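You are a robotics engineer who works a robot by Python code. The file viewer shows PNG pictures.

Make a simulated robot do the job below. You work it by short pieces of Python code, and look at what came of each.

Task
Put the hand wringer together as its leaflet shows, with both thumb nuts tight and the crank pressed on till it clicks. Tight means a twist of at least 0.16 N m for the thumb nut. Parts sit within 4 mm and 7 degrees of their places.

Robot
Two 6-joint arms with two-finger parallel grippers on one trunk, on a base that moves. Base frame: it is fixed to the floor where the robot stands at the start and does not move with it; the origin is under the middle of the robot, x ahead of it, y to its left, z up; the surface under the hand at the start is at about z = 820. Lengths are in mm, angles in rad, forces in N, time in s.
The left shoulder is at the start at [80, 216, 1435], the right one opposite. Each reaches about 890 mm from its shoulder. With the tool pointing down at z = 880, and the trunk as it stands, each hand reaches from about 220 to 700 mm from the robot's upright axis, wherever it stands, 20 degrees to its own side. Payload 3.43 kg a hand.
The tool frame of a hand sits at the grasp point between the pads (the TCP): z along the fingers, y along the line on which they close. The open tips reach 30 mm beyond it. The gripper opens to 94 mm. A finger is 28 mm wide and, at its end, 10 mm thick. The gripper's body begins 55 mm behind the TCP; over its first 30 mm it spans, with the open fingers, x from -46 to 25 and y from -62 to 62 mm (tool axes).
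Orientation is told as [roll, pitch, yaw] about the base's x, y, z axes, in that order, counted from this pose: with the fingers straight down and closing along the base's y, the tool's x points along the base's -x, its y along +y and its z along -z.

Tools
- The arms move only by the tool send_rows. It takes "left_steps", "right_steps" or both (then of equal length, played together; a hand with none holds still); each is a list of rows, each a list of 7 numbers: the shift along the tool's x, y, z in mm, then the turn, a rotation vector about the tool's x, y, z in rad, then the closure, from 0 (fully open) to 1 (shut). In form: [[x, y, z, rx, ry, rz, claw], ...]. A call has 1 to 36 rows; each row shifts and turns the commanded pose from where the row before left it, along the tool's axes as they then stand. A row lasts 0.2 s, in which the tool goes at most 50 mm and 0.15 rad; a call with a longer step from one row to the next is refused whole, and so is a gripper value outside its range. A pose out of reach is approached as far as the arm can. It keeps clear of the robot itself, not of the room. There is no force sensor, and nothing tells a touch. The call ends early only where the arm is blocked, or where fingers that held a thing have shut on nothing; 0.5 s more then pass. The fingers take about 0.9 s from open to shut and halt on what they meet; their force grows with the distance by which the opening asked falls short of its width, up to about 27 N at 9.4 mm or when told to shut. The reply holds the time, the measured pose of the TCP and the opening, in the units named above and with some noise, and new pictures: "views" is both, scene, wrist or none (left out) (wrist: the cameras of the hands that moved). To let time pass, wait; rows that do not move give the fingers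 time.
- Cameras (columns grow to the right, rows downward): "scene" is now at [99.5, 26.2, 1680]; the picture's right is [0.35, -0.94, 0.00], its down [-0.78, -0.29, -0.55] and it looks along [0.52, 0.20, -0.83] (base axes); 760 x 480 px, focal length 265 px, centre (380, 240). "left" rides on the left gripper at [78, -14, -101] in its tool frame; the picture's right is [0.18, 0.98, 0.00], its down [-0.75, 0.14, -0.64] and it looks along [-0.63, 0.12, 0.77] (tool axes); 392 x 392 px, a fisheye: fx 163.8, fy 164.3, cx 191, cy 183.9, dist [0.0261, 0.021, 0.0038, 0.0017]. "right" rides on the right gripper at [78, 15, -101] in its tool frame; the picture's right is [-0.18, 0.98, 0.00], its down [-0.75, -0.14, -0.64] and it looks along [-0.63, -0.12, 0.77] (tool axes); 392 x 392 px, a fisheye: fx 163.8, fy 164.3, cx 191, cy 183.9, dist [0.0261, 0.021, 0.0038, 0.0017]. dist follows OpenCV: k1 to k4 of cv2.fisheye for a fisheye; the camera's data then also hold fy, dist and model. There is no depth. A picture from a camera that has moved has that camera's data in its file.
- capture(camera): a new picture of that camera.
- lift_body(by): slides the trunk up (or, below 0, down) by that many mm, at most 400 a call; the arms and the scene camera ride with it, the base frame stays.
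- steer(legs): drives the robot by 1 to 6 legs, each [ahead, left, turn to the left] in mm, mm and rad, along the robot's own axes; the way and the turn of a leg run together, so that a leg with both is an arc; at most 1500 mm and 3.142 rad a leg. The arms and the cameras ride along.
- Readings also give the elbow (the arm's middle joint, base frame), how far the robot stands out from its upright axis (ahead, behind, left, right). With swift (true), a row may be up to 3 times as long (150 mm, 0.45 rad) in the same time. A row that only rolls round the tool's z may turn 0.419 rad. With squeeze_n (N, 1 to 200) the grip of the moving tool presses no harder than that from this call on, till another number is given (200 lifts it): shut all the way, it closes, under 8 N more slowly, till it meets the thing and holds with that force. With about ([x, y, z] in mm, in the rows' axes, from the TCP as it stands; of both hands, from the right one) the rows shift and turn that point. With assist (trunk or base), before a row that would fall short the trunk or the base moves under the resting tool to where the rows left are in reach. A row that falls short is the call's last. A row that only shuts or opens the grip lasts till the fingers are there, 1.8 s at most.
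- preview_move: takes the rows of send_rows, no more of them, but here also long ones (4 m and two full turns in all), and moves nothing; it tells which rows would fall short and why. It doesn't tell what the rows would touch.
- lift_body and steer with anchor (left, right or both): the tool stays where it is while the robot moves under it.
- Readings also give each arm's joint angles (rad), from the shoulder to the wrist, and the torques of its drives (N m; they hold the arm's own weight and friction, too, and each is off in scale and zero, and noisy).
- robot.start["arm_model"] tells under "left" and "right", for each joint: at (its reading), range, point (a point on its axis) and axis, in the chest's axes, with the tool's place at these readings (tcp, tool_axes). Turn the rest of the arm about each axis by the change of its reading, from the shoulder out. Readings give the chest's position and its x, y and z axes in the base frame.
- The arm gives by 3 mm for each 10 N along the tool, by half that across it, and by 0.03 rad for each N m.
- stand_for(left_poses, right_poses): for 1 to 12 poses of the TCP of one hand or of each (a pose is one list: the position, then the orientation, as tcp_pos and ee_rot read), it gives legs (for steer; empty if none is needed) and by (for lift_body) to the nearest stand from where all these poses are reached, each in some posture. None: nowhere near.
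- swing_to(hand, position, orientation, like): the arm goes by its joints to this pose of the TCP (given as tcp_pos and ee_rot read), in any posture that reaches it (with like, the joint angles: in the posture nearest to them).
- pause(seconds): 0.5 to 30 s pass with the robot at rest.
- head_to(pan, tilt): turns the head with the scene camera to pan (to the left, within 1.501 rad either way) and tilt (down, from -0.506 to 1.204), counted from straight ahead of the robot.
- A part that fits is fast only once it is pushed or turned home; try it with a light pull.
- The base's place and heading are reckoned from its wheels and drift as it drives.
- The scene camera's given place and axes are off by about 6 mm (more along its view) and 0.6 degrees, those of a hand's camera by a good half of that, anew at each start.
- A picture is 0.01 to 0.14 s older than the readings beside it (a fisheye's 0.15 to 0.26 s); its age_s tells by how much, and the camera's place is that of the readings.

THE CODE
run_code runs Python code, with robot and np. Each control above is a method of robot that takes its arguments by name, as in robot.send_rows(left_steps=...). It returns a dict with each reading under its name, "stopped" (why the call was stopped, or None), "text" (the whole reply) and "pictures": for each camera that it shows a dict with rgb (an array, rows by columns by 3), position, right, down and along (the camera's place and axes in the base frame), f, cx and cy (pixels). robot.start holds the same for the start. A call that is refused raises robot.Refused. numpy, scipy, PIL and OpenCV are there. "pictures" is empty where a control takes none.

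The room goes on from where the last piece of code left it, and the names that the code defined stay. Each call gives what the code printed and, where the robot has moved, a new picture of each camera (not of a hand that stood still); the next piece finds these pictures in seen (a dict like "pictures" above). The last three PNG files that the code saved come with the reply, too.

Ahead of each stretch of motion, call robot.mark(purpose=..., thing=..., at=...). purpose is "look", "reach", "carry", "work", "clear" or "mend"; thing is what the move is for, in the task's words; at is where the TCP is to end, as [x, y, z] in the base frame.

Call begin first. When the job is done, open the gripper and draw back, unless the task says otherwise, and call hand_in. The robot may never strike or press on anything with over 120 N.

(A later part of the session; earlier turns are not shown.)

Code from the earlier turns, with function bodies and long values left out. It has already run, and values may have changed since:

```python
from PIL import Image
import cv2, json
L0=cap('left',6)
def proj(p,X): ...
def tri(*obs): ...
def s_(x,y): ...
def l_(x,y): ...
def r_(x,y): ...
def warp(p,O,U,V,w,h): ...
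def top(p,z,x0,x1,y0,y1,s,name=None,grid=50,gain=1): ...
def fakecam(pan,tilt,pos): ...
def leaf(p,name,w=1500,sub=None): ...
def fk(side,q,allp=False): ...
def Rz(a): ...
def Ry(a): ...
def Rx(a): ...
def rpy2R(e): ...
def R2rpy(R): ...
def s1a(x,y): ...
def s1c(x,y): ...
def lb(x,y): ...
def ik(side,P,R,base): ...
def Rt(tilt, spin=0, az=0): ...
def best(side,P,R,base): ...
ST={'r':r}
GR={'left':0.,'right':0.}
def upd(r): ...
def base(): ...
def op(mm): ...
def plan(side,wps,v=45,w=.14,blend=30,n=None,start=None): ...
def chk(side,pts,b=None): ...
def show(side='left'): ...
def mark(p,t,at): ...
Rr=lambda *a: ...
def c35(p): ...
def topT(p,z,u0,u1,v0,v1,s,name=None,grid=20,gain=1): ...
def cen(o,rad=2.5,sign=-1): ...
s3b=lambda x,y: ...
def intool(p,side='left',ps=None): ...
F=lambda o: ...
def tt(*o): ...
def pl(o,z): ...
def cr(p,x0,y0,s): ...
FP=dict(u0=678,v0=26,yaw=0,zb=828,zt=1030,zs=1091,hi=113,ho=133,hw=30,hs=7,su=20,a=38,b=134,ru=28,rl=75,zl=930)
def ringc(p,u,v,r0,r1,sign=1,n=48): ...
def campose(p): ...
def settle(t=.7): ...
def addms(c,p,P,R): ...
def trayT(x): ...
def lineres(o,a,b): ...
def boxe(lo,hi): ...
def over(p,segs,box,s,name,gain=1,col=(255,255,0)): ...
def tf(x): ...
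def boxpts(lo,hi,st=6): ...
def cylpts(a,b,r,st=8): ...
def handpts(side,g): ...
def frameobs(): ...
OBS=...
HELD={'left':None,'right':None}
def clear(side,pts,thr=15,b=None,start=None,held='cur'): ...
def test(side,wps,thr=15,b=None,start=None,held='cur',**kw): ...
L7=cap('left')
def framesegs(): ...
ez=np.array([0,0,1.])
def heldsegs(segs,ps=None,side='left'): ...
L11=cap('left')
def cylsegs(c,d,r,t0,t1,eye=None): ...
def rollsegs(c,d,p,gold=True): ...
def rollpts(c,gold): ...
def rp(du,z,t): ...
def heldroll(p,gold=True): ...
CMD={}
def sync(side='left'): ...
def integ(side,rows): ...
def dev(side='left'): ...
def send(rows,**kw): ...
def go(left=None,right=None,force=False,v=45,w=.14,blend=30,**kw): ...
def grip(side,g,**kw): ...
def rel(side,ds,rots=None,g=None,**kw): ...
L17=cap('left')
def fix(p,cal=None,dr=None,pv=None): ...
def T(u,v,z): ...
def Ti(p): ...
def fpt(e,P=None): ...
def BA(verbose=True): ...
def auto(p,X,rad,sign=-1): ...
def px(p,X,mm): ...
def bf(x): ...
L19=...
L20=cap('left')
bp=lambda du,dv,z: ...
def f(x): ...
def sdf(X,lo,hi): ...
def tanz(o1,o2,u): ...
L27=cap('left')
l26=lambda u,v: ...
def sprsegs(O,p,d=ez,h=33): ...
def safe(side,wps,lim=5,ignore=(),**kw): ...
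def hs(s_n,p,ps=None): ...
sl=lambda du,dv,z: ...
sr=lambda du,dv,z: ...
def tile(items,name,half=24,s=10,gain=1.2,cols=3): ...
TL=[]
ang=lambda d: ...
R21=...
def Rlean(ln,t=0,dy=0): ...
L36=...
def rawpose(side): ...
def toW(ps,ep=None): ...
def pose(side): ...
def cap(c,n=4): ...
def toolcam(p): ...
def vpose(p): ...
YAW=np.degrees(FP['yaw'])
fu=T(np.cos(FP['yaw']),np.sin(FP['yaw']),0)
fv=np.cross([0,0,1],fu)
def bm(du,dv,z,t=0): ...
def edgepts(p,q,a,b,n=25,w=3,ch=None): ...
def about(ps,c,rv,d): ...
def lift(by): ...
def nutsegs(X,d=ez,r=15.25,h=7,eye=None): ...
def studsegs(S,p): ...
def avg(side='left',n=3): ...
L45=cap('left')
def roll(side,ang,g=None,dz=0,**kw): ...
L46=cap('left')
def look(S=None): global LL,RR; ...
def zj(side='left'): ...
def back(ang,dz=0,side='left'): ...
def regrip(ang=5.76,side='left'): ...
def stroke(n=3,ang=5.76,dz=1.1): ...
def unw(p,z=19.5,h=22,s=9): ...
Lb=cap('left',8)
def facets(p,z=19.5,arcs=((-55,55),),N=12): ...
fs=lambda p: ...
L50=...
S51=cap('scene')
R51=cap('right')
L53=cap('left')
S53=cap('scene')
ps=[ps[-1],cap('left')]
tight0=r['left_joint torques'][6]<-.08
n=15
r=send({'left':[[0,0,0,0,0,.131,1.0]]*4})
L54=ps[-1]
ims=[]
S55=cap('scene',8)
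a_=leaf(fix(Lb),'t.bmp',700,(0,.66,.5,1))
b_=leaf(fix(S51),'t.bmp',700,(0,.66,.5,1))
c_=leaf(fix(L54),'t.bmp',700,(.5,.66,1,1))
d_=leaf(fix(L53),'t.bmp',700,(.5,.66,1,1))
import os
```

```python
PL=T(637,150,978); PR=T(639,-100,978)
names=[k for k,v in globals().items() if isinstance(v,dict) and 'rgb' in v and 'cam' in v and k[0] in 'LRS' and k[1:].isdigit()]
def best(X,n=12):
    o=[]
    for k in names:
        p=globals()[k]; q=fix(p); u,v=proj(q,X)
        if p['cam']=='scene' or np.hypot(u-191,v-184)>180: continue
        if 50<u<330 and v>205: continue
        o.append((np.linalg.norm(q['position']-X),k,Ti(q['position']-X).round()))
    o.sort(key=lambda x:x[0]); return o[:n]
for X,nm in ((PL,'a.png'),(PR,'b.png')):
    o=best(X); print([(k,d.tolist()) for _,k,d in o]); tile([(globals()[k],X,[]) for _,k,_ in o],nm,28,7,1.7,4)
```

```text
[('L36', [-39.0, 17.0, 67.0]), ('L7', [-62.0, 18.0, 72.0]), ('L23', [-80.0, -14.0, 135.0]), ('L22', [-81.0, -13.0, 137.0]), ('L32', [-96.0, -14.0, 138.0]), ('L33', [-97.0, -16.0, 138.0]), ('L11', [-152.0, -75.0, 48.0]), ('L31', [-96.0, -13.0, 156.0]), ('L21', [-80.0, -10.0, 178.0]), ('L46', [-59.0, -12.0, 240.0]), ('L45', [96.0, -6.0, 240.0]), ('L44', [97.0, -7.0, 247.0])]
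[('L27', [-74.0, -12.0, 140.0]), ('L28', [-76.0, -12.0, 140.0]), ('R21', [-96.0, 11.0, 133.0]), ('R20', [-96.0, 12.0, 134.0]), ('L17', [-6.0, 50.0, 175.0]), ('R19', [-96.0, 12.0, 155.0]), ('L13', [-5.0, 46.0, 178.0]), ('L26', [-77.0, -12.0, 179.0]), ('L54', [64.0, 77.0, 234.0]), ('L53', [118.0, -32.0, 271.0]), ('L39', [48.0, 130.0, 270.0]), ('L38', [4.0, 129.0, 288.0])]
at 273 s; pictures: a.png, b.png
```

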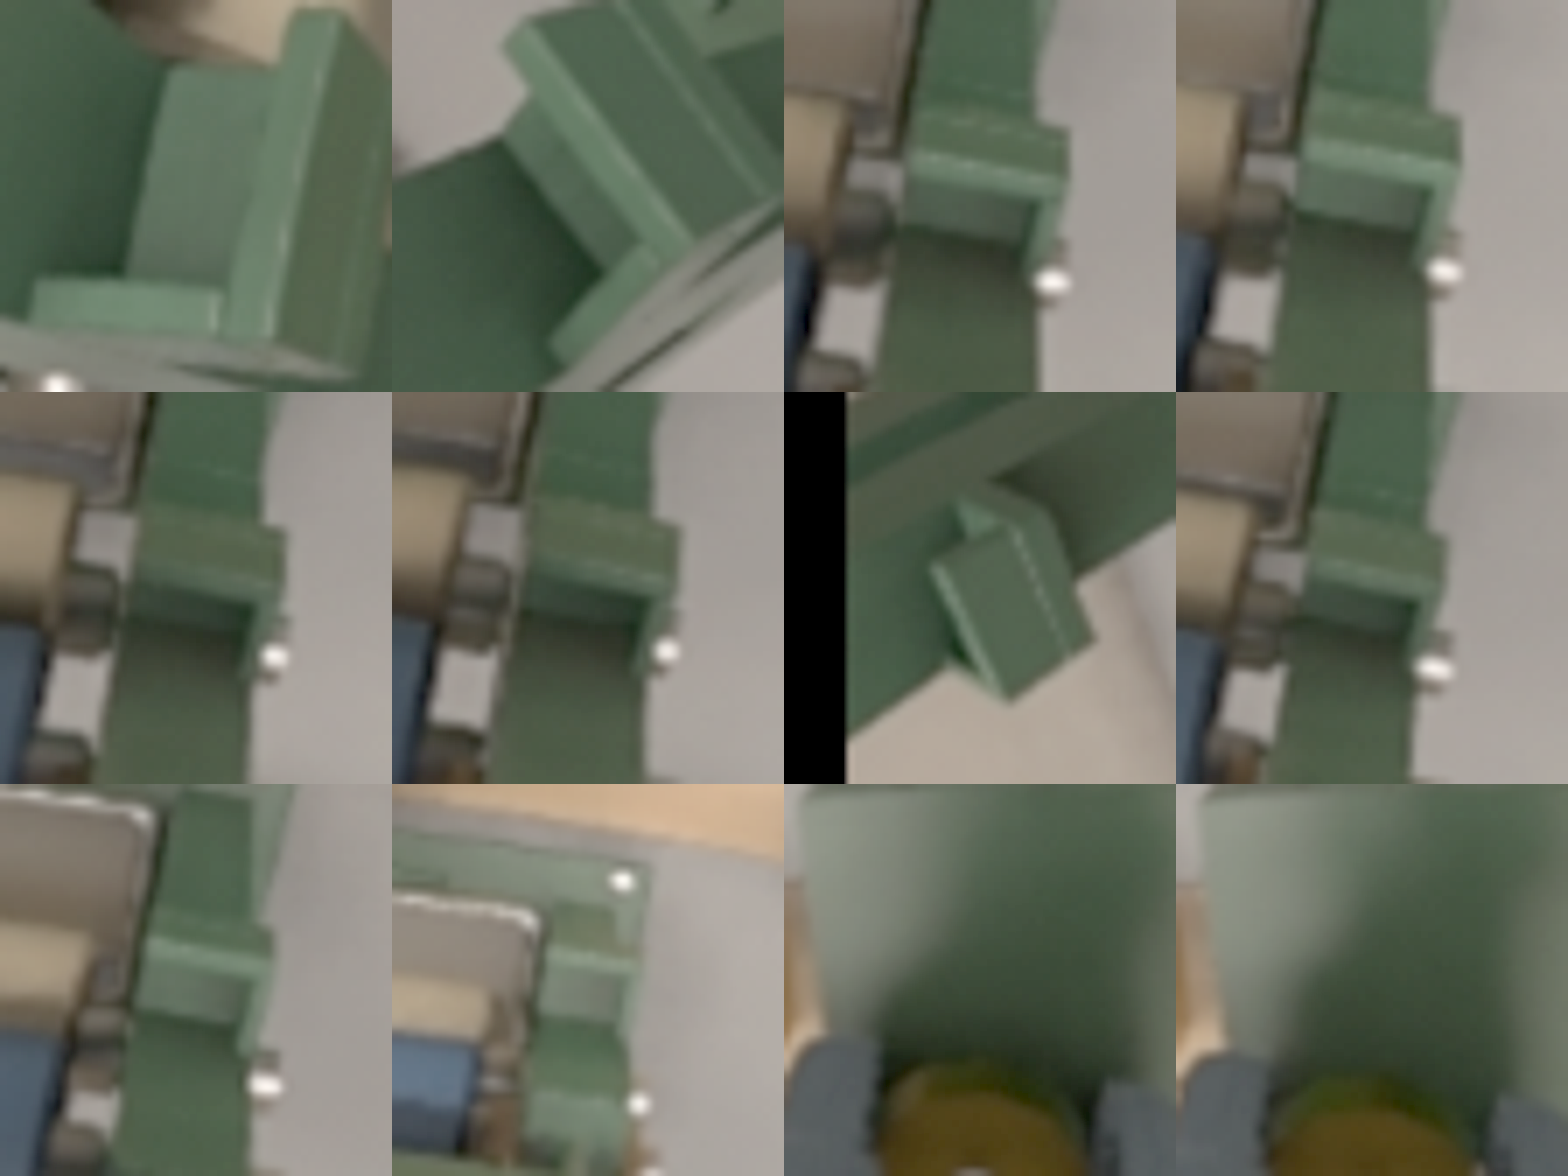

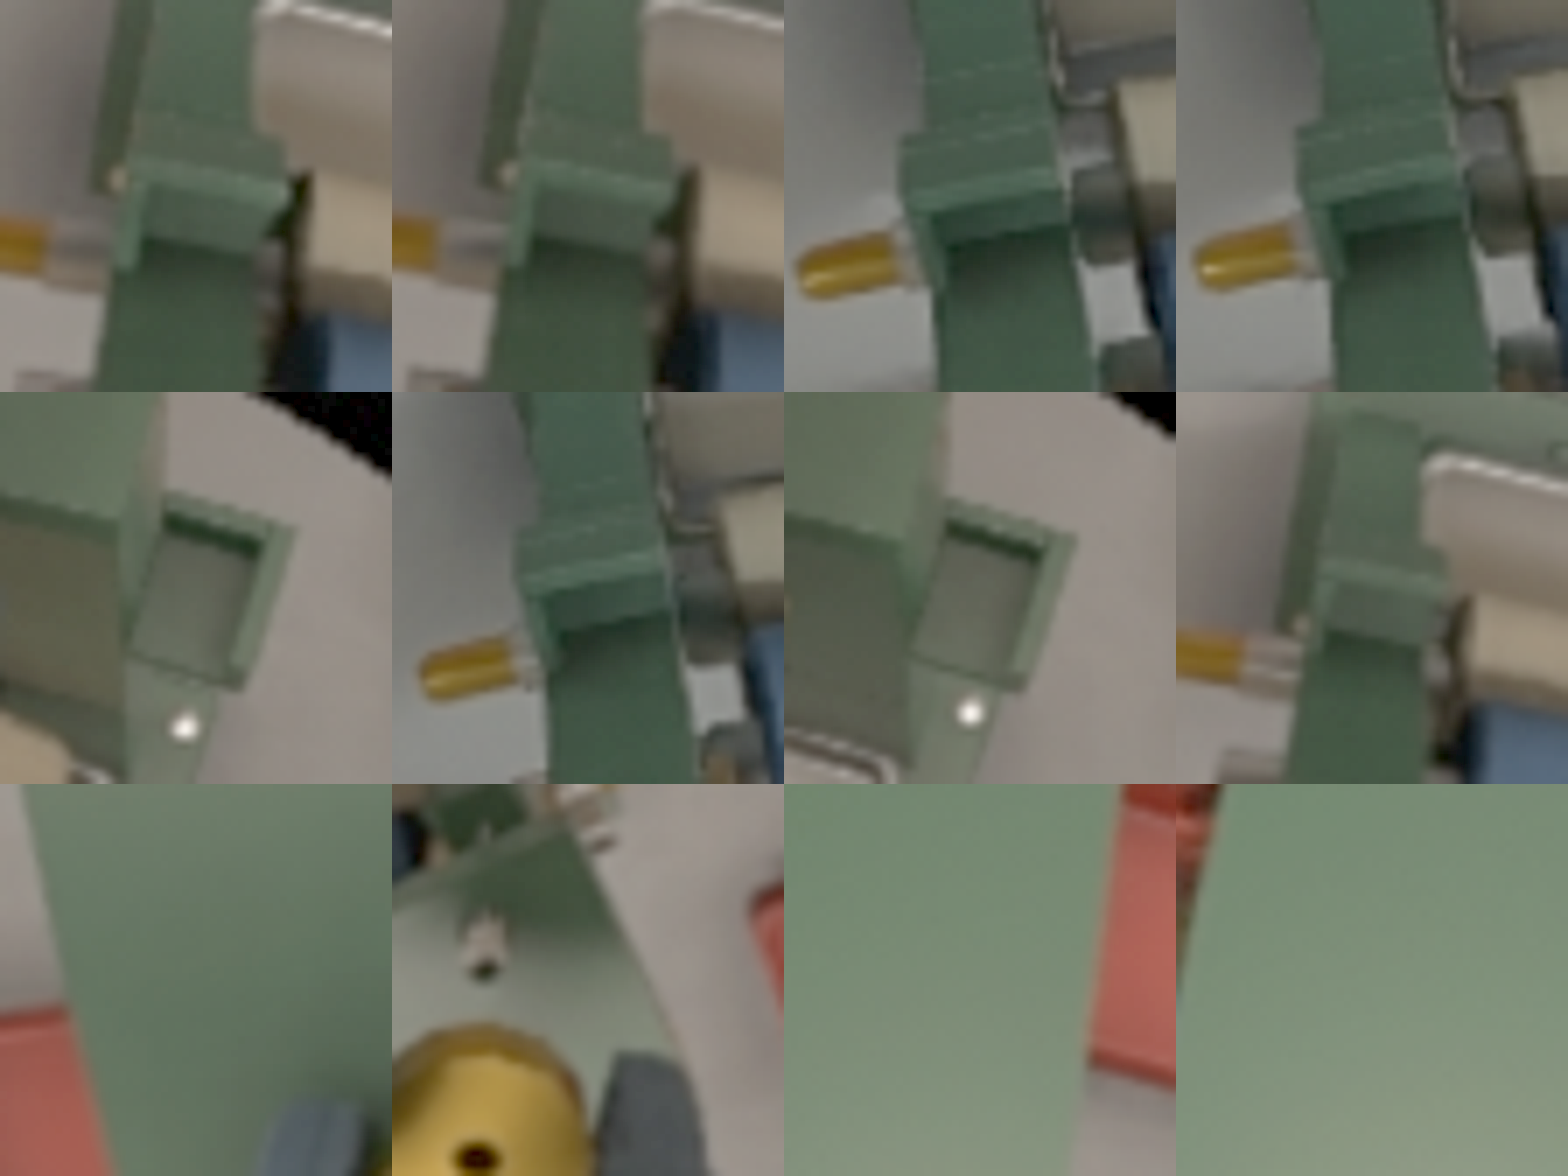

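```python
from scipy.optimize import least_squares
oL=best(PL); tile([(globals()[k],PL,[]) for _,k,_ in oL],'t.bmp',28,7,1.7,4); TA=list(TL)
oR=best(PR); tile([(globals()[k],PR,[]) for _,k,_ in oR],'t.bmp',28,7,1.7,4); TB=list(TL)
PO=[(TA[0](293,10),'-ui,vi,zp'),(TA[0](337,12),'-uo,vi,zp'),(TA[0](275,342),'-uo,ve,zp'),(TA[0](232,290),'-ui,vo,zp'),(TA[0](34,277),'-up,vo,zp'),(TA[0](27,323),'-up,ve,zp'),(TA[0](168,63),'-up,vi,zf'),
(TA[1](503,45),'-ui,vi,zp'),(TA[1](527,18),'-uo,vi,zp'),(TA[1](502,130),'-up,vi,zf'),(TA[1](697,241),'-uo,ve,zp'),(TA[1](648,243),'-ui,vo,zp'),(TA[1](549,338),'-up,vo,zp'),
(TA[2](908,150),'-uo,vi,zp'),(TA[2](1068,175),'-uo,ve,zp'),(TA[2](1040,197),'-ui,vo,zp'),(TA[2](895,226),'-up,vi,zf'),(TA[2](1022,243),'-up,vo,zf'),
(TA[8](143,937),'-uo,vi,zp'),(TA[8](273,957),'-uo,ve,zp'),(TA[8](135,1007),'-up,vi,zf'),(TA[8](238,1021),'-up,vo,zf'),
(TB[4](296,528),'-uo,-ve,zp'),(TB[4](263,541),'-ui,-vo,zp'),(TB[4](163,511),'-up,-vo,zp'),(TB[4](130,657),'-up,-vi,zf'),(TB[4](245,668),'-uo,-vi,zp'),(TB[4](163,533),'-up,-vo,zf'),
(TB[0](128,158),'-uo,-ve,zp'),(TB[0](289,184),'-uo,-vi,zp'),(TB[0](148,184),'-ui,-vo,zp'),(TB[0](143,238),'-up,-vo,zf'),
(TB[2](900,190),'-uo,-ve,zp'),(TB[2](1059,168),'-uo,-vi,zp'),(TB[2](929,210),'-ui,-vo,zp'),(TB[2](1068,222),'-up,-vi,zf'),(TB[2](946,243),'-up,-vo,zf')]
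PK=dict(up=29.6,ui=44,uo=47.5,vi=116,vo=134,ve=137,zp=985,zf=975); ks=list(PK); pics=list({id(o[0]):o[0] for o,_ in PO}.values()); pid={id(p):i for i,p in enumerate(pics)}; fx=[fix(p) for p in pics]
def res(x):
    P=dict(FP,**dict(zip(ks,x))); d=x[len(ks):].reshape(-1,3); r=[]
    for o,e in PO: i=pid[id(o[0])]; r+=list((proj(fx[i],fpt(e,P)+d[i])-o[1:])/.4)
    return np.r_[r,d.ravel()/.8]
s_=least_squares(res,np.r_[list(PK.values()),np.zeros(3*len(pics))],loss='soft_l1'); PK=dict(zip(ks,s_.x)); print({k:round(float(v),1) for k,v in PK.items()}); print(np.array([Ti(d) for d in s_.x[len(ks):].reshape(-1,3)]).round(1)); print(np.abs(s_.fun).max(),s_.fun.std())
FP2=dict(FP,**PK)
def pocksegs():
    s=[]
    for g in ('','-'):
        f=lambda a,b,c:fpt(f'-{a},{g}{b},{c}',FP2)
        s+=[(f('ui','vi','zp'),f('ui','vo','zp')),(f('ui','vo','zp'),f('up','vo','zp')),(f('uo','vi','zp'),f('uo','ve','zp')),(f('uo','ve','zp'),f('up','ve','zp')),(f('ui','vi','zp'),f('uo','vi','zp')),(f('up','vi','zf'),f('up','vo','zf'))]
    return s
tile([(p,PL,pocksegs()) for p in (L36,L7,L11,L46)]+[(p,PR,pocksegs()) for p in (L17,L27,R21,R51)],'a.png',28,7,1.7,4)
```

```text
{'up': 30.3, 'ui': 43.7, 'uo': 46.8, 'vi': 114.7, 'vo': 131.6, 've': 134.3, 'zp': 984.3, 'zf': 974.9}
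[[ 0.  -0.  -0.2]
 [-0.8 -0.5 -0.2]
 [ 0.4 -0.9  0.5]
 [-0.5 -0.4 -0.2]
 [ 0.2 -0.5 -0.2]
 [ 0.6 -0.9  0.4]
 [-0.  -0.4  0. ]]
2.508312870933409 0.9347732838302968
at 273 s; pictures: a.png
```

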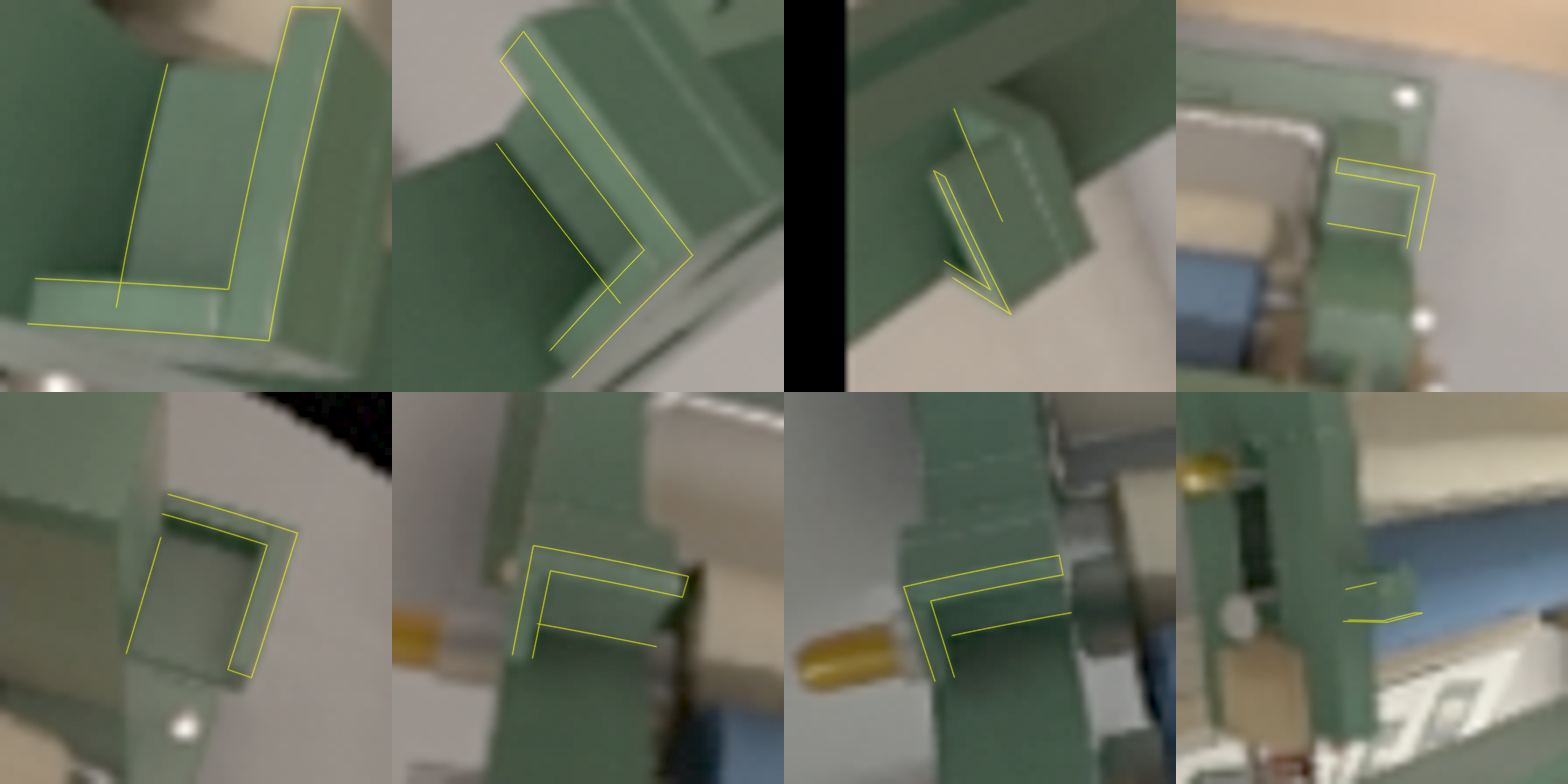

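```python
a_=leaf(fix(L54),'t.bmp',750,(.5,.68,.75,.97)); b_=leaf(fix(ps[-2]),'t.bmp',750,(.5,.68,.75,.97))
im=np.hstack([a_,b_]).astype(np.float32); im=im+1.0*(im-cv2.GaussianBlur(im,(0,0),6)); Image.fromarray(np.clip(255*(np.clip(im,0,255)/255)**(1/1.6),0,255).astype(np.uint8)).save('b.png')
GN=T(440,546,827); GM=T(560,542,827)
o=best(GN,6); o2=best(GM,6); print([(k,d.tolist()) for _,k,d in o+o2])
tile([(globals()[k],GN,[]) for _,k,_ in o]+[(globals()[k],GM,[]) for _,k,_ in o2],'a.png',16,11,1.0,4)
```

```text
[('L0', [34.0, -229.0, 276.0]), ('L19', [212.0, -330.0, 156.0]), ('L3', [402.0, -217.0, 205.0]), ('L1', [133.0, -285.0, 402.0]), ('L50', [313.0, -211.0, 412.0]), ('L45', [293.0, -402.0, 391.0]), ('L20', [90.0, -329.0, 119.0]), ('L0', [-86.0, -225.0, 276.0]), ('L19', [92.0, -326.0, 156.0]), ('L1', [13.0, -281.0, 402.0]), ('L50', [193.0, -207.0, 412.0]), ('L46', [18.0, -404.0, 391.0])]
at 273 s; pictures: b.png, a.png
```

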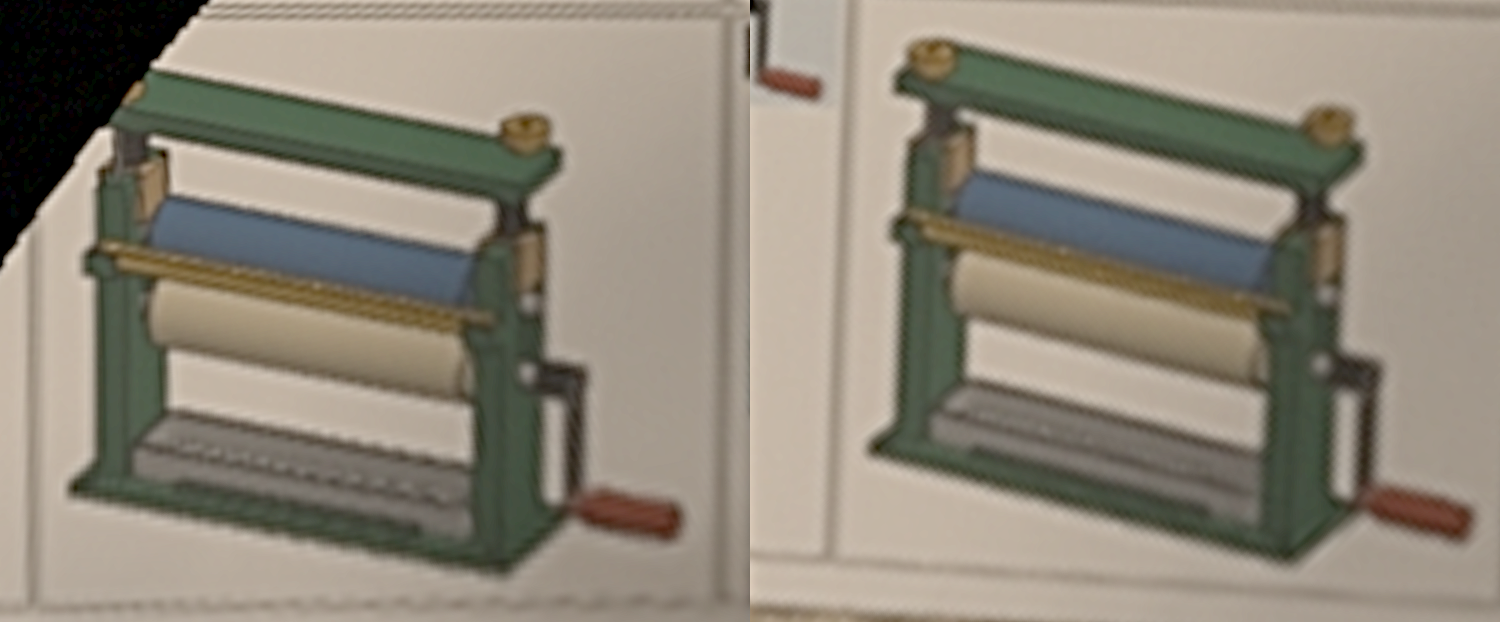

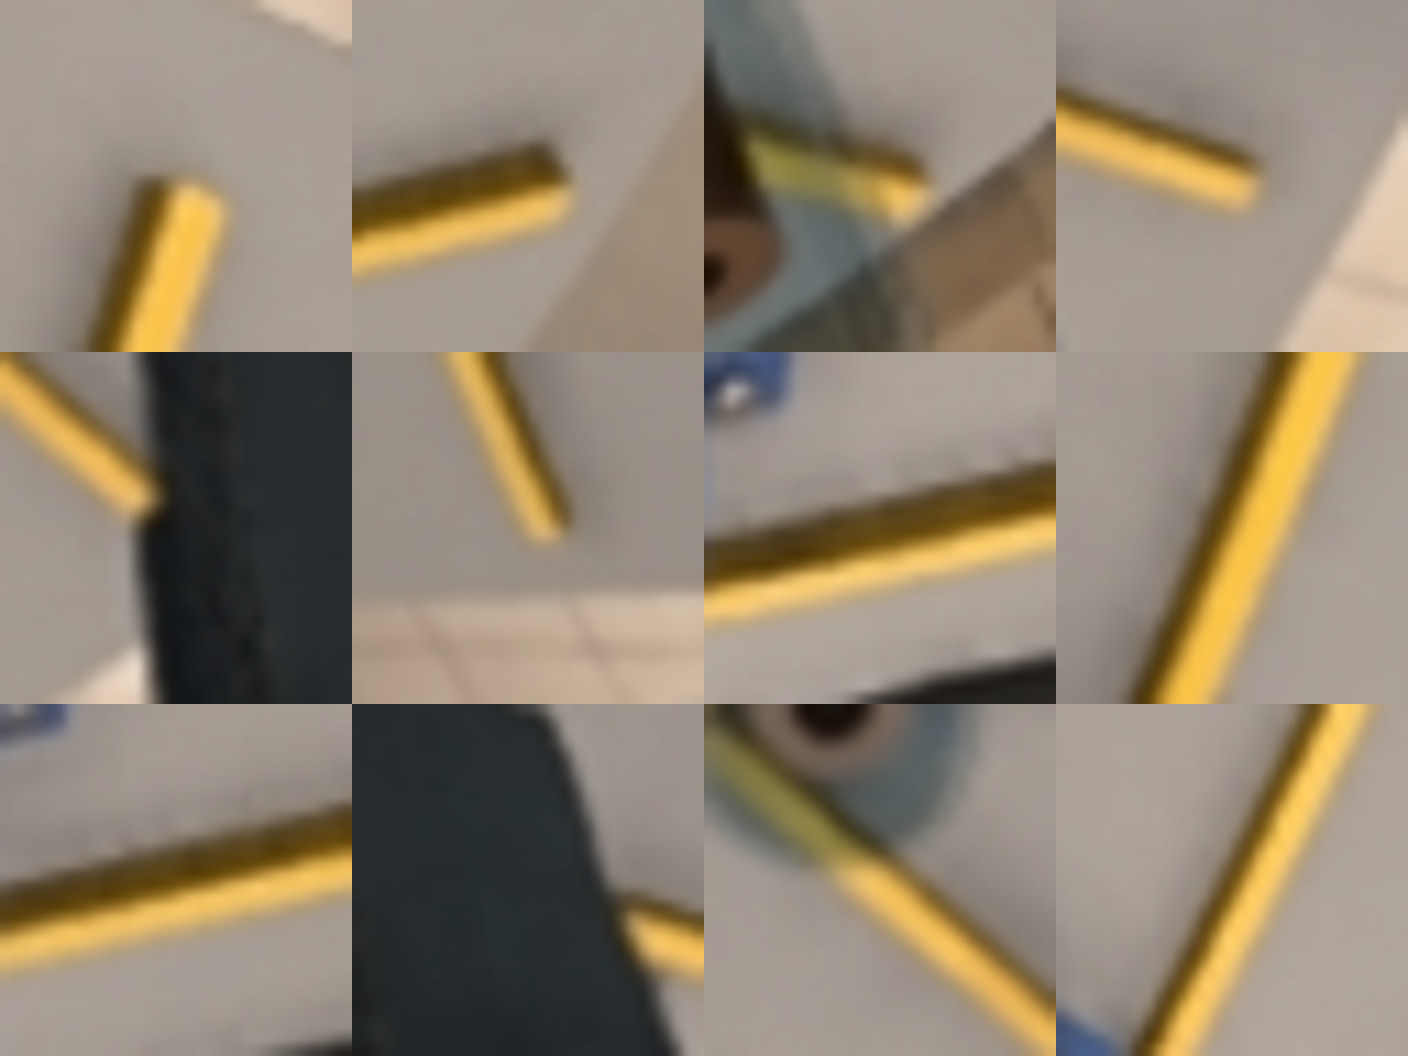

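```python
import matplotlib; matplotlib.use('Agg'); import matplotlib.pyplot as plt
```

```text
Traceback (most recent call last):
  File "code120", line 1, in <module>
    import matplotlib; matplotlib.use('Agg'); import matplotlib.pyplot as plt
    ^^^^^^^^^^^^^^^^^
ModuleNotFoundError: No module named 'matplotlib'
at 273 s; pictures: none, as the robot has not moved
```

```python
GA,GB=T(438,546,827),T(701,537.5,827); gd=(GB-GA)/np.linalg.norm(GB-GA)
def prof(p,A_,d_,t0,t1,half=20):
    q=fix(p) ; w=q['position']-A_; w-=d_*(w@d_); w/=np.linalg.norm(w); n=np.cross(d_,w); n*=np.sign(n[2]); ss=np.arange(-half,half,.1)
    X=A_+np.linspace(t0,t1,60)[:,None,None]*d_+ss[None,:,None]*n; uv=proj(q,X).astype(np.float32)
    return ss,cv2.remap(p['rgb'].astype(np.float32),uv[...,0],uv[...,1],cv2.INTER_CUBIC).mean(0),np.arcsin(w[2])
rowsA=[]
for nm,p,t0,t1 in (('L20',L20,80,140),('L19',L19,20,140),('L0',L0,20,140),('L46',L46,20,140),('L45',L45,20,130),('L50',L50,40,120),('S55',S55,20,140)):
    ss,pr,el=prof(p,GA,gd,t0,t1); gB=np.gradient(pr[:,2]); gR=np.gradient(pr[:,0]); 
    def c(g):
        k=g.argmax(); w=np.clip(g-.5*g[k],0,None)*(abs(ss-ss[k])<4); return (w*ss).sum()/w.sum()
    e0=c(-gR*(ss<0)); e1=c(gR); e2=c(-gR*(ss>e1))
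    print(nm,'el',round(np.degrees(el),1),'edges',np.round([e0,e1,e2],1),'h',round((e1-e0)/np.cos(el),1),'w',round((e2-e1)/np.sin(el),1),'sq',round((e2-e0)/(np.cos(el)+np.sin(el)),2))
```

```text
L20 el 20.1 edges [-7.9  1.5  6.8] h 10.0 w 15.6 sq 11.47
L19 el 25.8 edges [-8.2  0.7  6.8] h 9.9 w 14.0 sq 11.2
L0 el 50.5 edges [-8.  -2.3  7. ] h 8.9 w 12.1 sq 10.64
L46 el 44.1 edges [-9.1 -2.7  6.2] h 8.8 w 12.8 sq 10.77
L45 el 44.9 edges [-11.9  -5.    3.9] h 9.8 w 12.5 sq 11.13
L50 el 64.0 edges [-10.8  -4.4   5.5] h 14.5 w 11.0 sq 12.12
S55 el 57.8 edges [-9.5 -4.1  5.7] h 10.2 w 11.5 sq 11.02
at 273 s; pictures: none, as the robot has not moved
```

```python
HELD['left']=None; OBS['nutR']=([696.4,-99.5,1075],[15.5,1091])
gyaw=np.degrees(np.arctan2(Ti(gd)[1],Ti(gd)[0])); print(gyaw,YAW)
GP=fpt('-(up+ui)/2,-.5,zf+6',FP2); print('place',Ti(GP))
b=list(base()); RH=Rt(90,90,YAW); print(Ti(RH[:,0]),Ti(RH[:,1]),Ti(RH[:,2]))
show('right')
for tz in (1360,1380,1400,1410):
    b[3]=tz
    print(tz,'pick',round(float(ik('left',T(535,543,853),Rt(0,gyaw,0),b)[0][1]),3),'HO-L',[(u,z,round(float(ik('left',T(u,62,z),Rt(0,-90,0),b)[0][1]),3)) for u in (540,570) for z in (960,990,1020)])
    print('   right',[(u,z,[(None if o[0] is None else o[0].round(2).tolist(),round(float(o[1]),3)) for o in ik('right',T(u,0,z),RH,b)][:1]) for u,z in ((470,960),(530,960),(615,1005),(615,981))])
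b[3]=1400; print(clear('left',[(T(535,543,853),Rt(0,gyaw,0),op(30))],40,b,(T(535,543,960),Rt(0,gyaw,0)),None))
```

```text
-1.8511203915500216 0.5959718627811313
place [638.671  24.521 980.894]
[ 0.01 -1.   -0.  ] [-0.  0. -1.] [ 1.    0.01 -0.  ]
right T [ 546.6 -347.3 1160.9] z [ 0.752  0.466 -0.466] y [-0.527  0.85  -0.   ] open 33.7 q [0.534, 0.075, 0.0, 2.108, 0.902, -1.503, -0.815] tq [0.13, 11.45, -0.65, 5.09, 0.63, 0.76, -0.01] chest [18.5, -49.7, 1463.0] t 273.2 stopped None
1360 pick 0.493 HO-L [(540, 960, -0.095), (540, 990, -0.178), (540, 1020, -0.259), (570, 960, -0.05), (570, 990, -0.13), (570, 1020, -0.208)]
   right [(470, 960, [([-0.99, -0.11, 0.0, 1.68, -1.57, -0.98, -0.0], 0.873)]), (530, 960, [([-0.85, -0.01, 0.0, 1.57, -1.57, -0.84, 0.0], 0.992)]), (615, 1005, [([-0.7, 0.16, 0.0, 1.52, -1.44, -0.69, -0.17], 1.048)]), (615, 981, [([-0.7, 0.16, 0.0, 1.44, -1.53, -0.69, -0.05], 1.128)])]
1380 pick 0.577 HO-L [(540, 960, -0.039), (540, 990, -0.123), (540, 1020, -0.205), (570, 960, 0.005), (570, 990, -0.077), (570, 1020, -0.156)]
   right [(470, 960, [([-0.99, -0.1, 0.0, 1.61, -1.61, -0.98, 0.07], 0.873)]), (530, 960, [([-0.85, 0.0, 0.0, 1.5, -1.63, -0.84, 0.09], 1.016)]), (615, 1005, [([-0.7, 0.16, 0.0, 1.45, -1.52, -0.69, -0.07], 1.114)]), (615, 981, [([-0.7, 0.17, 0.0, 1.37, -1.61, -0.69, 0.06], 1.171)])]
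1400 pick 0.499 HO-L [(540, 960, 0.018), (540, 990, -0.067), (540, 1020, -0.15), (570, 960, 0.061), (570, 990, -0.023), (570, 1020, -0.104)]
   right [(470, 960, [([-0.99, -0.09, 0.0, 1.53, -1.65, -0.99, 0.15], 0.873)]), (530, 960, [([-0.85, 0.02, 0.0, 1.42, -1.69, -0.85, 0.18], 1.016)]), (615, 1005, [([-0.7, 0.17, 0.0, 1.38, -1.6, -0.69, 0.03], 1.171)]), (615, 981, [([-0.7, 0.18, 0.0, 1.29, -1.7, -0.69, 0.16], 1.167)])]
1410 pick 0.381 HO-L [(540, 960, 0.047), (540, 990, -0.039), (540, 1020, -0.123), (570, 960, 0.089), (570, 990, 0.005), (570, 1020, -0.077)]
   right [(470, 960, [([-0.99, -0.08, 0.0, 1.49, -1.67, -0.99, 0.19], 0.873)]), (530, 960, [([-0.85, 0.02, 0.0, 1.38, -1.72, -0.85, 0.22], 1.016)]), (615, 1005, [([-0.7, 0.17, 0.0, 1.34, -1.64, -0.69, 0.09], 1.171)]), (615, 981, [([-0.7, 0.19, 0.0, 1.25, -1.74, -0.7, 0.21], 1.126)])]
{('body', 'filter'): (37.2, 0), ('fingers', 'table'): (1.0, 0)}
at 273 s; pictures: none, as the robot has not moved
```

```python
P,R=CMD['left']; g0=GR['left']; GR['left']=op(44)
GG=GA+gd*97; Rg=Rt(0,gyaw,0); print(Ti(GG))
wp=[(P+30*ez,R,op(44)),(T(630,-40,1135),Rt(10,-85,-10)),(T(560,140,1080),Rt(16,-55,0)),(T(530,420,985),Rt(4,-20,20),op(36)),(GG+(945-827)*ez,Rg,op(34))]
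ok=safe('left',wp,4,blend=25); GR['left']=g0
if ok:
    mark('clear','thumb nut',P+30*ez); grip('left',op(44))
    mark('reach','guard bar',GG+27*ez); go(wp,blend=25); settle(.5); L60=cap('left',6); S60=cap('scene',6); R60=cap('right')
    lift(1410-ST['r']['chest position'][2]); settle(.5); L61=cap('left',6)
    ims=[]
    for p in (L60,L61):
        topT(fix(p),833,420,620,340,580,3,'t.bmp',20,1.2); ims.append(np.array(Image.open('t.bmp').convert('RGB')))
    Image.fromarray(np.hstack(ims)).save('a.png')
```

```text
[534.949 542.867 827.   ]
left reach (0.035, 4, 19) {('fingers', 'studR'): (15.1, 1), ('fingers', 'beam'): (8.8, 0), ('fingers', 'nutR'): (5.4, 0)}
dev [-0.7 -0.5 -0.2] [ 0.002 -0.001 -0.002] rows 1 left T [ 697.3  -99.2 1108.8] z [ 0.001  0.002 -1.   ] y [ 0.967 -0.253  0.   ] open 44.5 q [-0.414, 1.084, 0.0, 0.565, -0.002, -1.649, -1.412] tq [0.91, 25.62, -0.94, 7.5, 0.12, -0.04, 0.01] chest [17.2, -50.1, 1463.4] t 273.9 stopped None
dev [-1.  -1.   0.9] [-0.005  0.004  0.003] rows 19 left T [533.9 541.9 945.9] z [-0.004 -0.005 -1.   ] y [ 0.029  1.    -0.005] open 35.2 q [0.71, 0.721, 0.0, 0.766, 0.002, -1.492, -0.742] tq [0.38, 20.44, -1.23, 7.47, -0.01, -0.09, 0.12] chest [17.5, -49.9, 1463.4] t 278.2 stopped None
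lift None [18.8, -49.9, 1409.2] [-741.0, 99.0] (array([-1.071, -1.572,  1.2  ]), array([-0.001,  0.001,  0.002]))
at 281 s; pictures: scene, right, left, a.png
```

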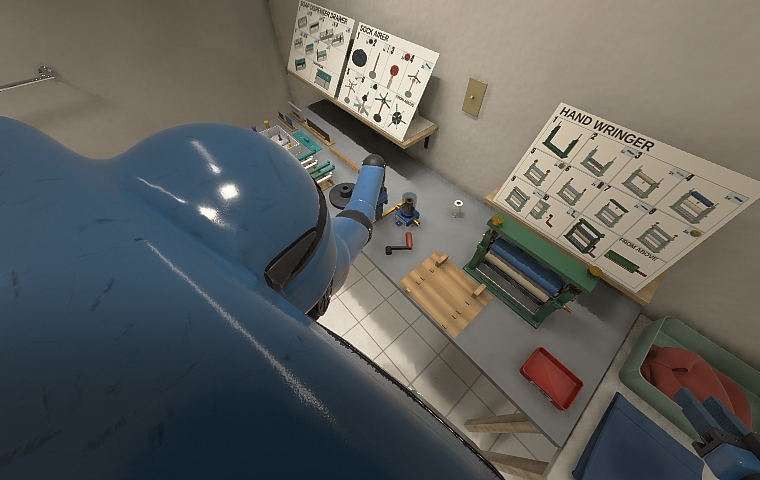

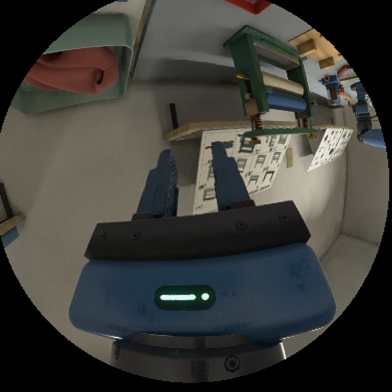

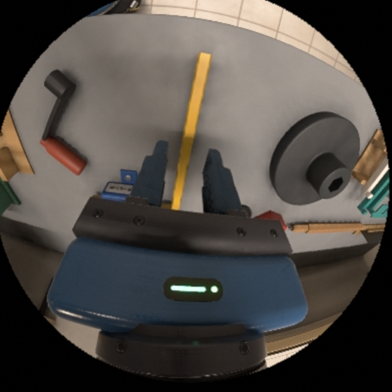

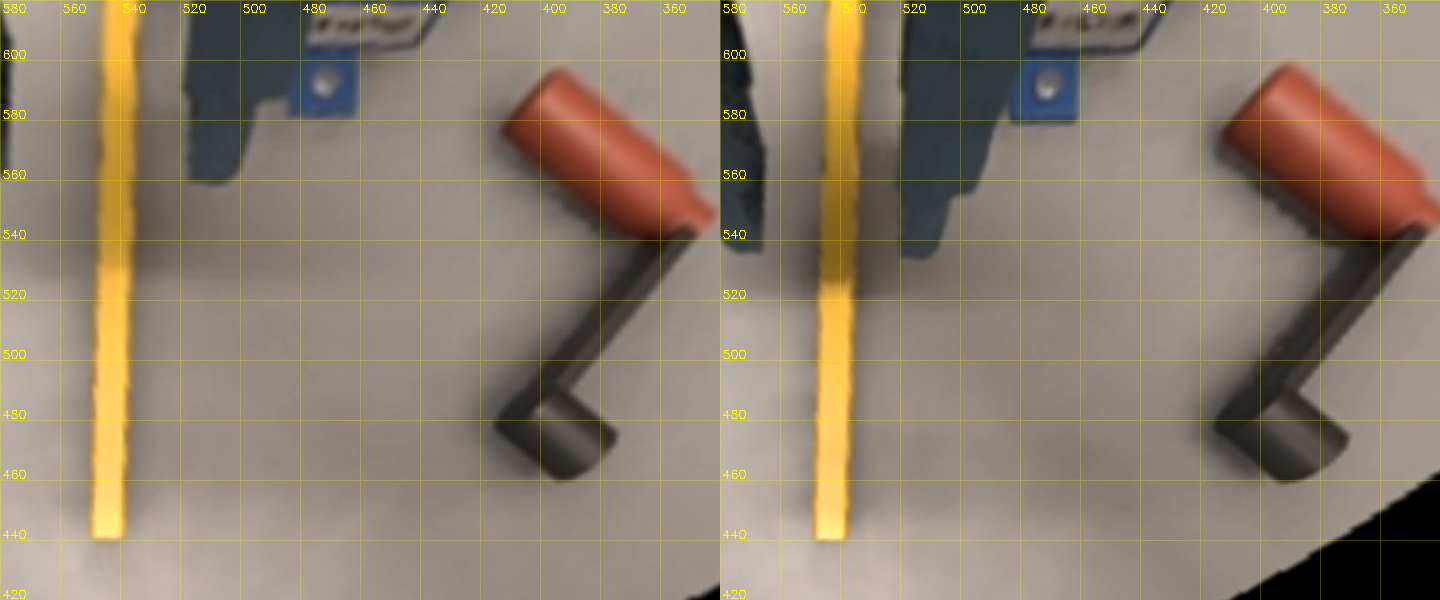

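```python
S61=cap('scene',6)
P,R=CMD['left']; dz_=L61['pose'][0][2]-853.6; Rg=Rt(0,-1.5,0)
go([(P-dz_*ez,Rg,op(26))],v=20)
grip('left',1.0); settle(.5); L62=cap('left',6)
topT(fix(L62),832.5,420,620,340,580,3,'a.png',20,1.2)
for p in (L60,L61,L62):
    for t0,t1 in ((5,30),(45,70)):
        ss,pr,el=prof(p,T(440.3,543.7,832.5),T(1,-.025,0),t0,t1,12); g_=np.gradient(pr[:,0]-pr[:,2]); print(round(np.degrees(el)),np.round([c(g_),c(-g_)],2))
```

```text
dev [-1.1 -1.1  0.9] [-0.    -0.     0.005] rows 3 left T [533.8 541.8 853.2] z [ 0.  0. -1.] y [0.022 1.    0.   ] open 25.5 q [0.709, 0.789, 0.0, 0.508, 0.0, -1.297, -0.731] tq [0.99, 21.0, -0.9, 7.75, 0.06, -0.11, 0.06] chest [19.1, -49.7, 1409.2] t 281.9 stopped None
dev [-0.8  0.3  0.8] [-0.    -0.     0.005] rows 1 left T [534.2 543.2 853.1] z [ 0.  0. -1.] y [0.022 1.    0.   ] open 11.0 q [0.71, 0.792, 0.0, 0.501, 0.0, -1.293, -0.735] tq [0.77, 21.47, -0.47, 7.69, 0.12, -0.11, 0.1] chest [19.1, -49.7, 1409.2] t 282.5 stopped None
87 [-5.19  6.52]
87 [-5.16  6.35]
86 [-6.22  5.55]
86 [-6.18  5.36]
85 [-5.6   6.04]
85 [-5.53  5.95]
at 283 s; pictures: scene, left, a.png
```

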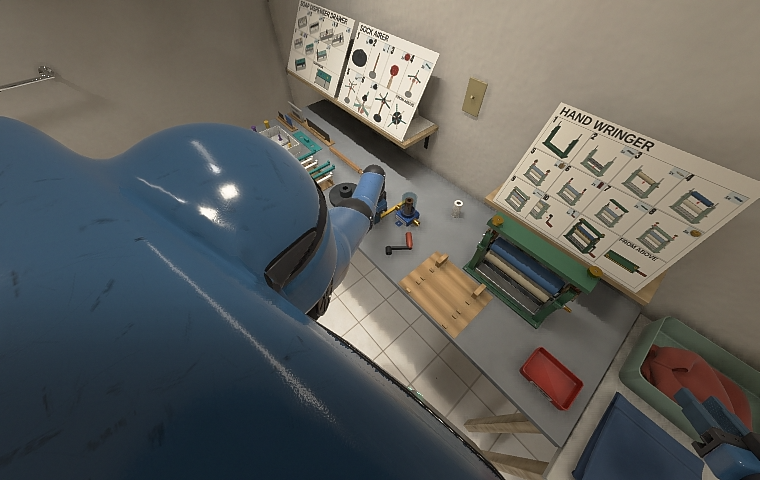

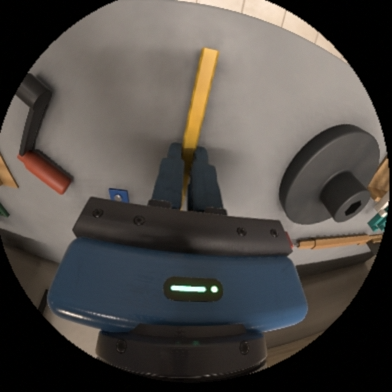

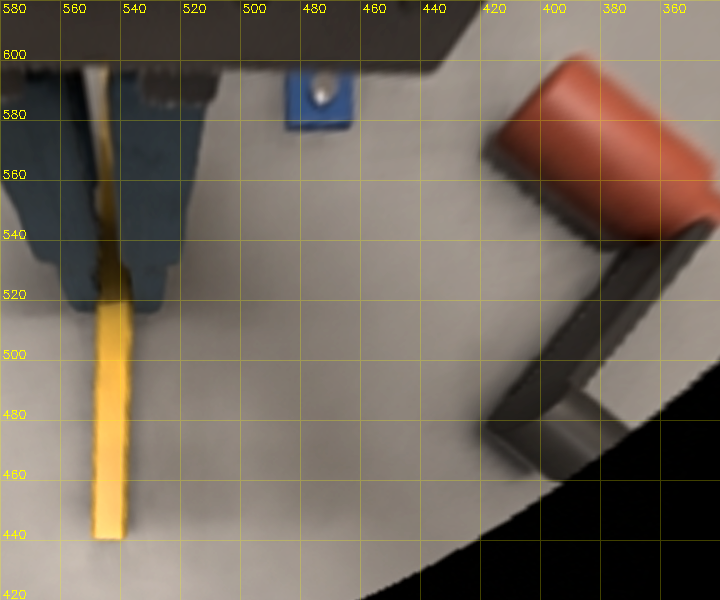

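```python
HELD['left']=boxpts([-168,-6,21],[94,6,32.3],6)
P,R=CMD['left']; RHO=Rt(0,-90+YAW,0); PHO=T(575,62,966)
wl=[(P+T(0,5,14),R),(P+T(-6,10,150),R),(T(560,400,1002),Rt(0,-55,0)),(T(572,260,972),Rt(0,-85,0)),(PHO,RHO)]
BC=PHO+RHO@np.array([-36.7,0,26.6]); PRG=BC-22*fv-22.5*fu
wr=[(T(500,-170,1015),Rt(82,55,10),op(34)),(PRG-45*fu,RH,op(34))]
print(Ti(BC),Ti(PRG))
a_=safe('left',wl,6,ignore=('table','filtb'),blend=25); b_=safe('right',wr,10,blend=25)
if a_ and b_:
    mark('carry','guard bar',PHO); go(wl,wr,blend=25); settle(.6); L63=cap('left',6); R63=cap('right',6); S63=cap('scene',6)
    def barsegs(P,R,lo,hi): return [(P+R@a,P+R@b) for a,b in boxe(lo,hi)]
    BL=([-167,-5.6,21],[93.7,5.6,32.2]); sg=barsegs(*L63['pose'],*BL)
    over(R63,sg,(110,10,290,230),5,'a.png',1.2); over(S63,sg,(420,210,600,350),6,'b.png',1.2)
```

```text
[575.382  25.302 939.4  ] [553.112   3.069 939.4  ]
left reach (0.03, 11, 20) {('fingers', 'table'): (5.5, 0), ('load', 'table'): (3.2, 0), ('load', 'filtb'): (-0.6, 0), ('load', 'filter'): (19.9, 7), ('load', 'pocketL'): (2.2, 13), ('body', 'beam'): (7.3, 16), ('body', 'prongNL'): (7.4, 16), ('body', 'nutL'): (3.0, 16), ('body', 'studL'): (14.8, 16), ('body', 'blockL'): (19.3, 16), ('wrist', 'nutL'): (19.2, 17)}
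right reach (0.358, 3, 13) {}
at 283 s; pictures: none, as the robot has not moved
```

```python
PHO=T(555,62,964)
wl=[(P+T(0,5,14),R),(P+T(-6,10,150),R),(T(540,410,1000),Rt(2,-55,0)),(T(545,270,975),Rt(5,-86,0)),(PHO,RHO)]
BC=PHO+RHO@np.array([-36.7,0,26.6]); PRG=BC-22*fv-22.5*fu
wr=[(T(490,-170,1015),Rt(82,55,10),op(34)),(PRG-45*fu,RH,op(34))]
a_=safe('left',wl,10,ignore=('table','filtb'),blend=25); b_=safe('right',wr,10,blend=25)
def barsegs(P,R,lo,hi): return [(P+R@a,P+R@b) for a,b in boxe(lo,hi)]
BL=([-167,-5.6,21],[93.7,5.6,32.2])
if a_ and b_:
    mark('carry','guard bar',PHO); go(wl,wr,blend=25); settle(.6); L63=cap('left',6); R63=cap('right',6); S63=cap('scene',6)
    sg=barsegs(*L63['pose'],*BL)
    over(R63,sg,(110,10,290,230),5,'a.png',1.2); over(S63,sg,(420,210,600,350),6,'b.png',1.2)
```

```text
left reach (0.033, 10, 20) {('fingers', 'table'): (5.6, 0), ('load', 'table'): (3.3, 0), ('load', 'filtb'): (-0.6, 0)}
right reach (0.346, 3, 13) {}
dev [-0.4 -1.7  0.6] [ 0.002 -0.002  0.001] rows 20 left T [554.6  60.3 964.6] z [ 0.002  0.002 -1.   ] y [1.    0.011 0.002] open 11.0 q [-0.222, 0.363, 0.0, 1.6, -0.003, -1.96, -1.339] tq [0.6, 15.06, -0.81, 8.01, 0.22, 0.01, 0.01] chest [19.0, -49.9, 1409.2] t 287.6 stopped None
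dev [-0.1  1.5 -0.7] [-0.004 -0.001 -0.002] rows 20 right T [488.    4.1 936.7] z [1.    0.009 0.001] y [ 0.001 -0.004 -1.   ] open 33.7 q [-0.958, -0.024, 0.0, 1.363, -1.735, -0.969, 0.279] tq [0.8, 9.61, -0.62, 5.65, -1.03, -0.26, -0.07] chest [19.0, -49.9, 1409.2] t 287.6 stopped None
at 288 s; pictures: scene, right, left, a.png, b.png
```

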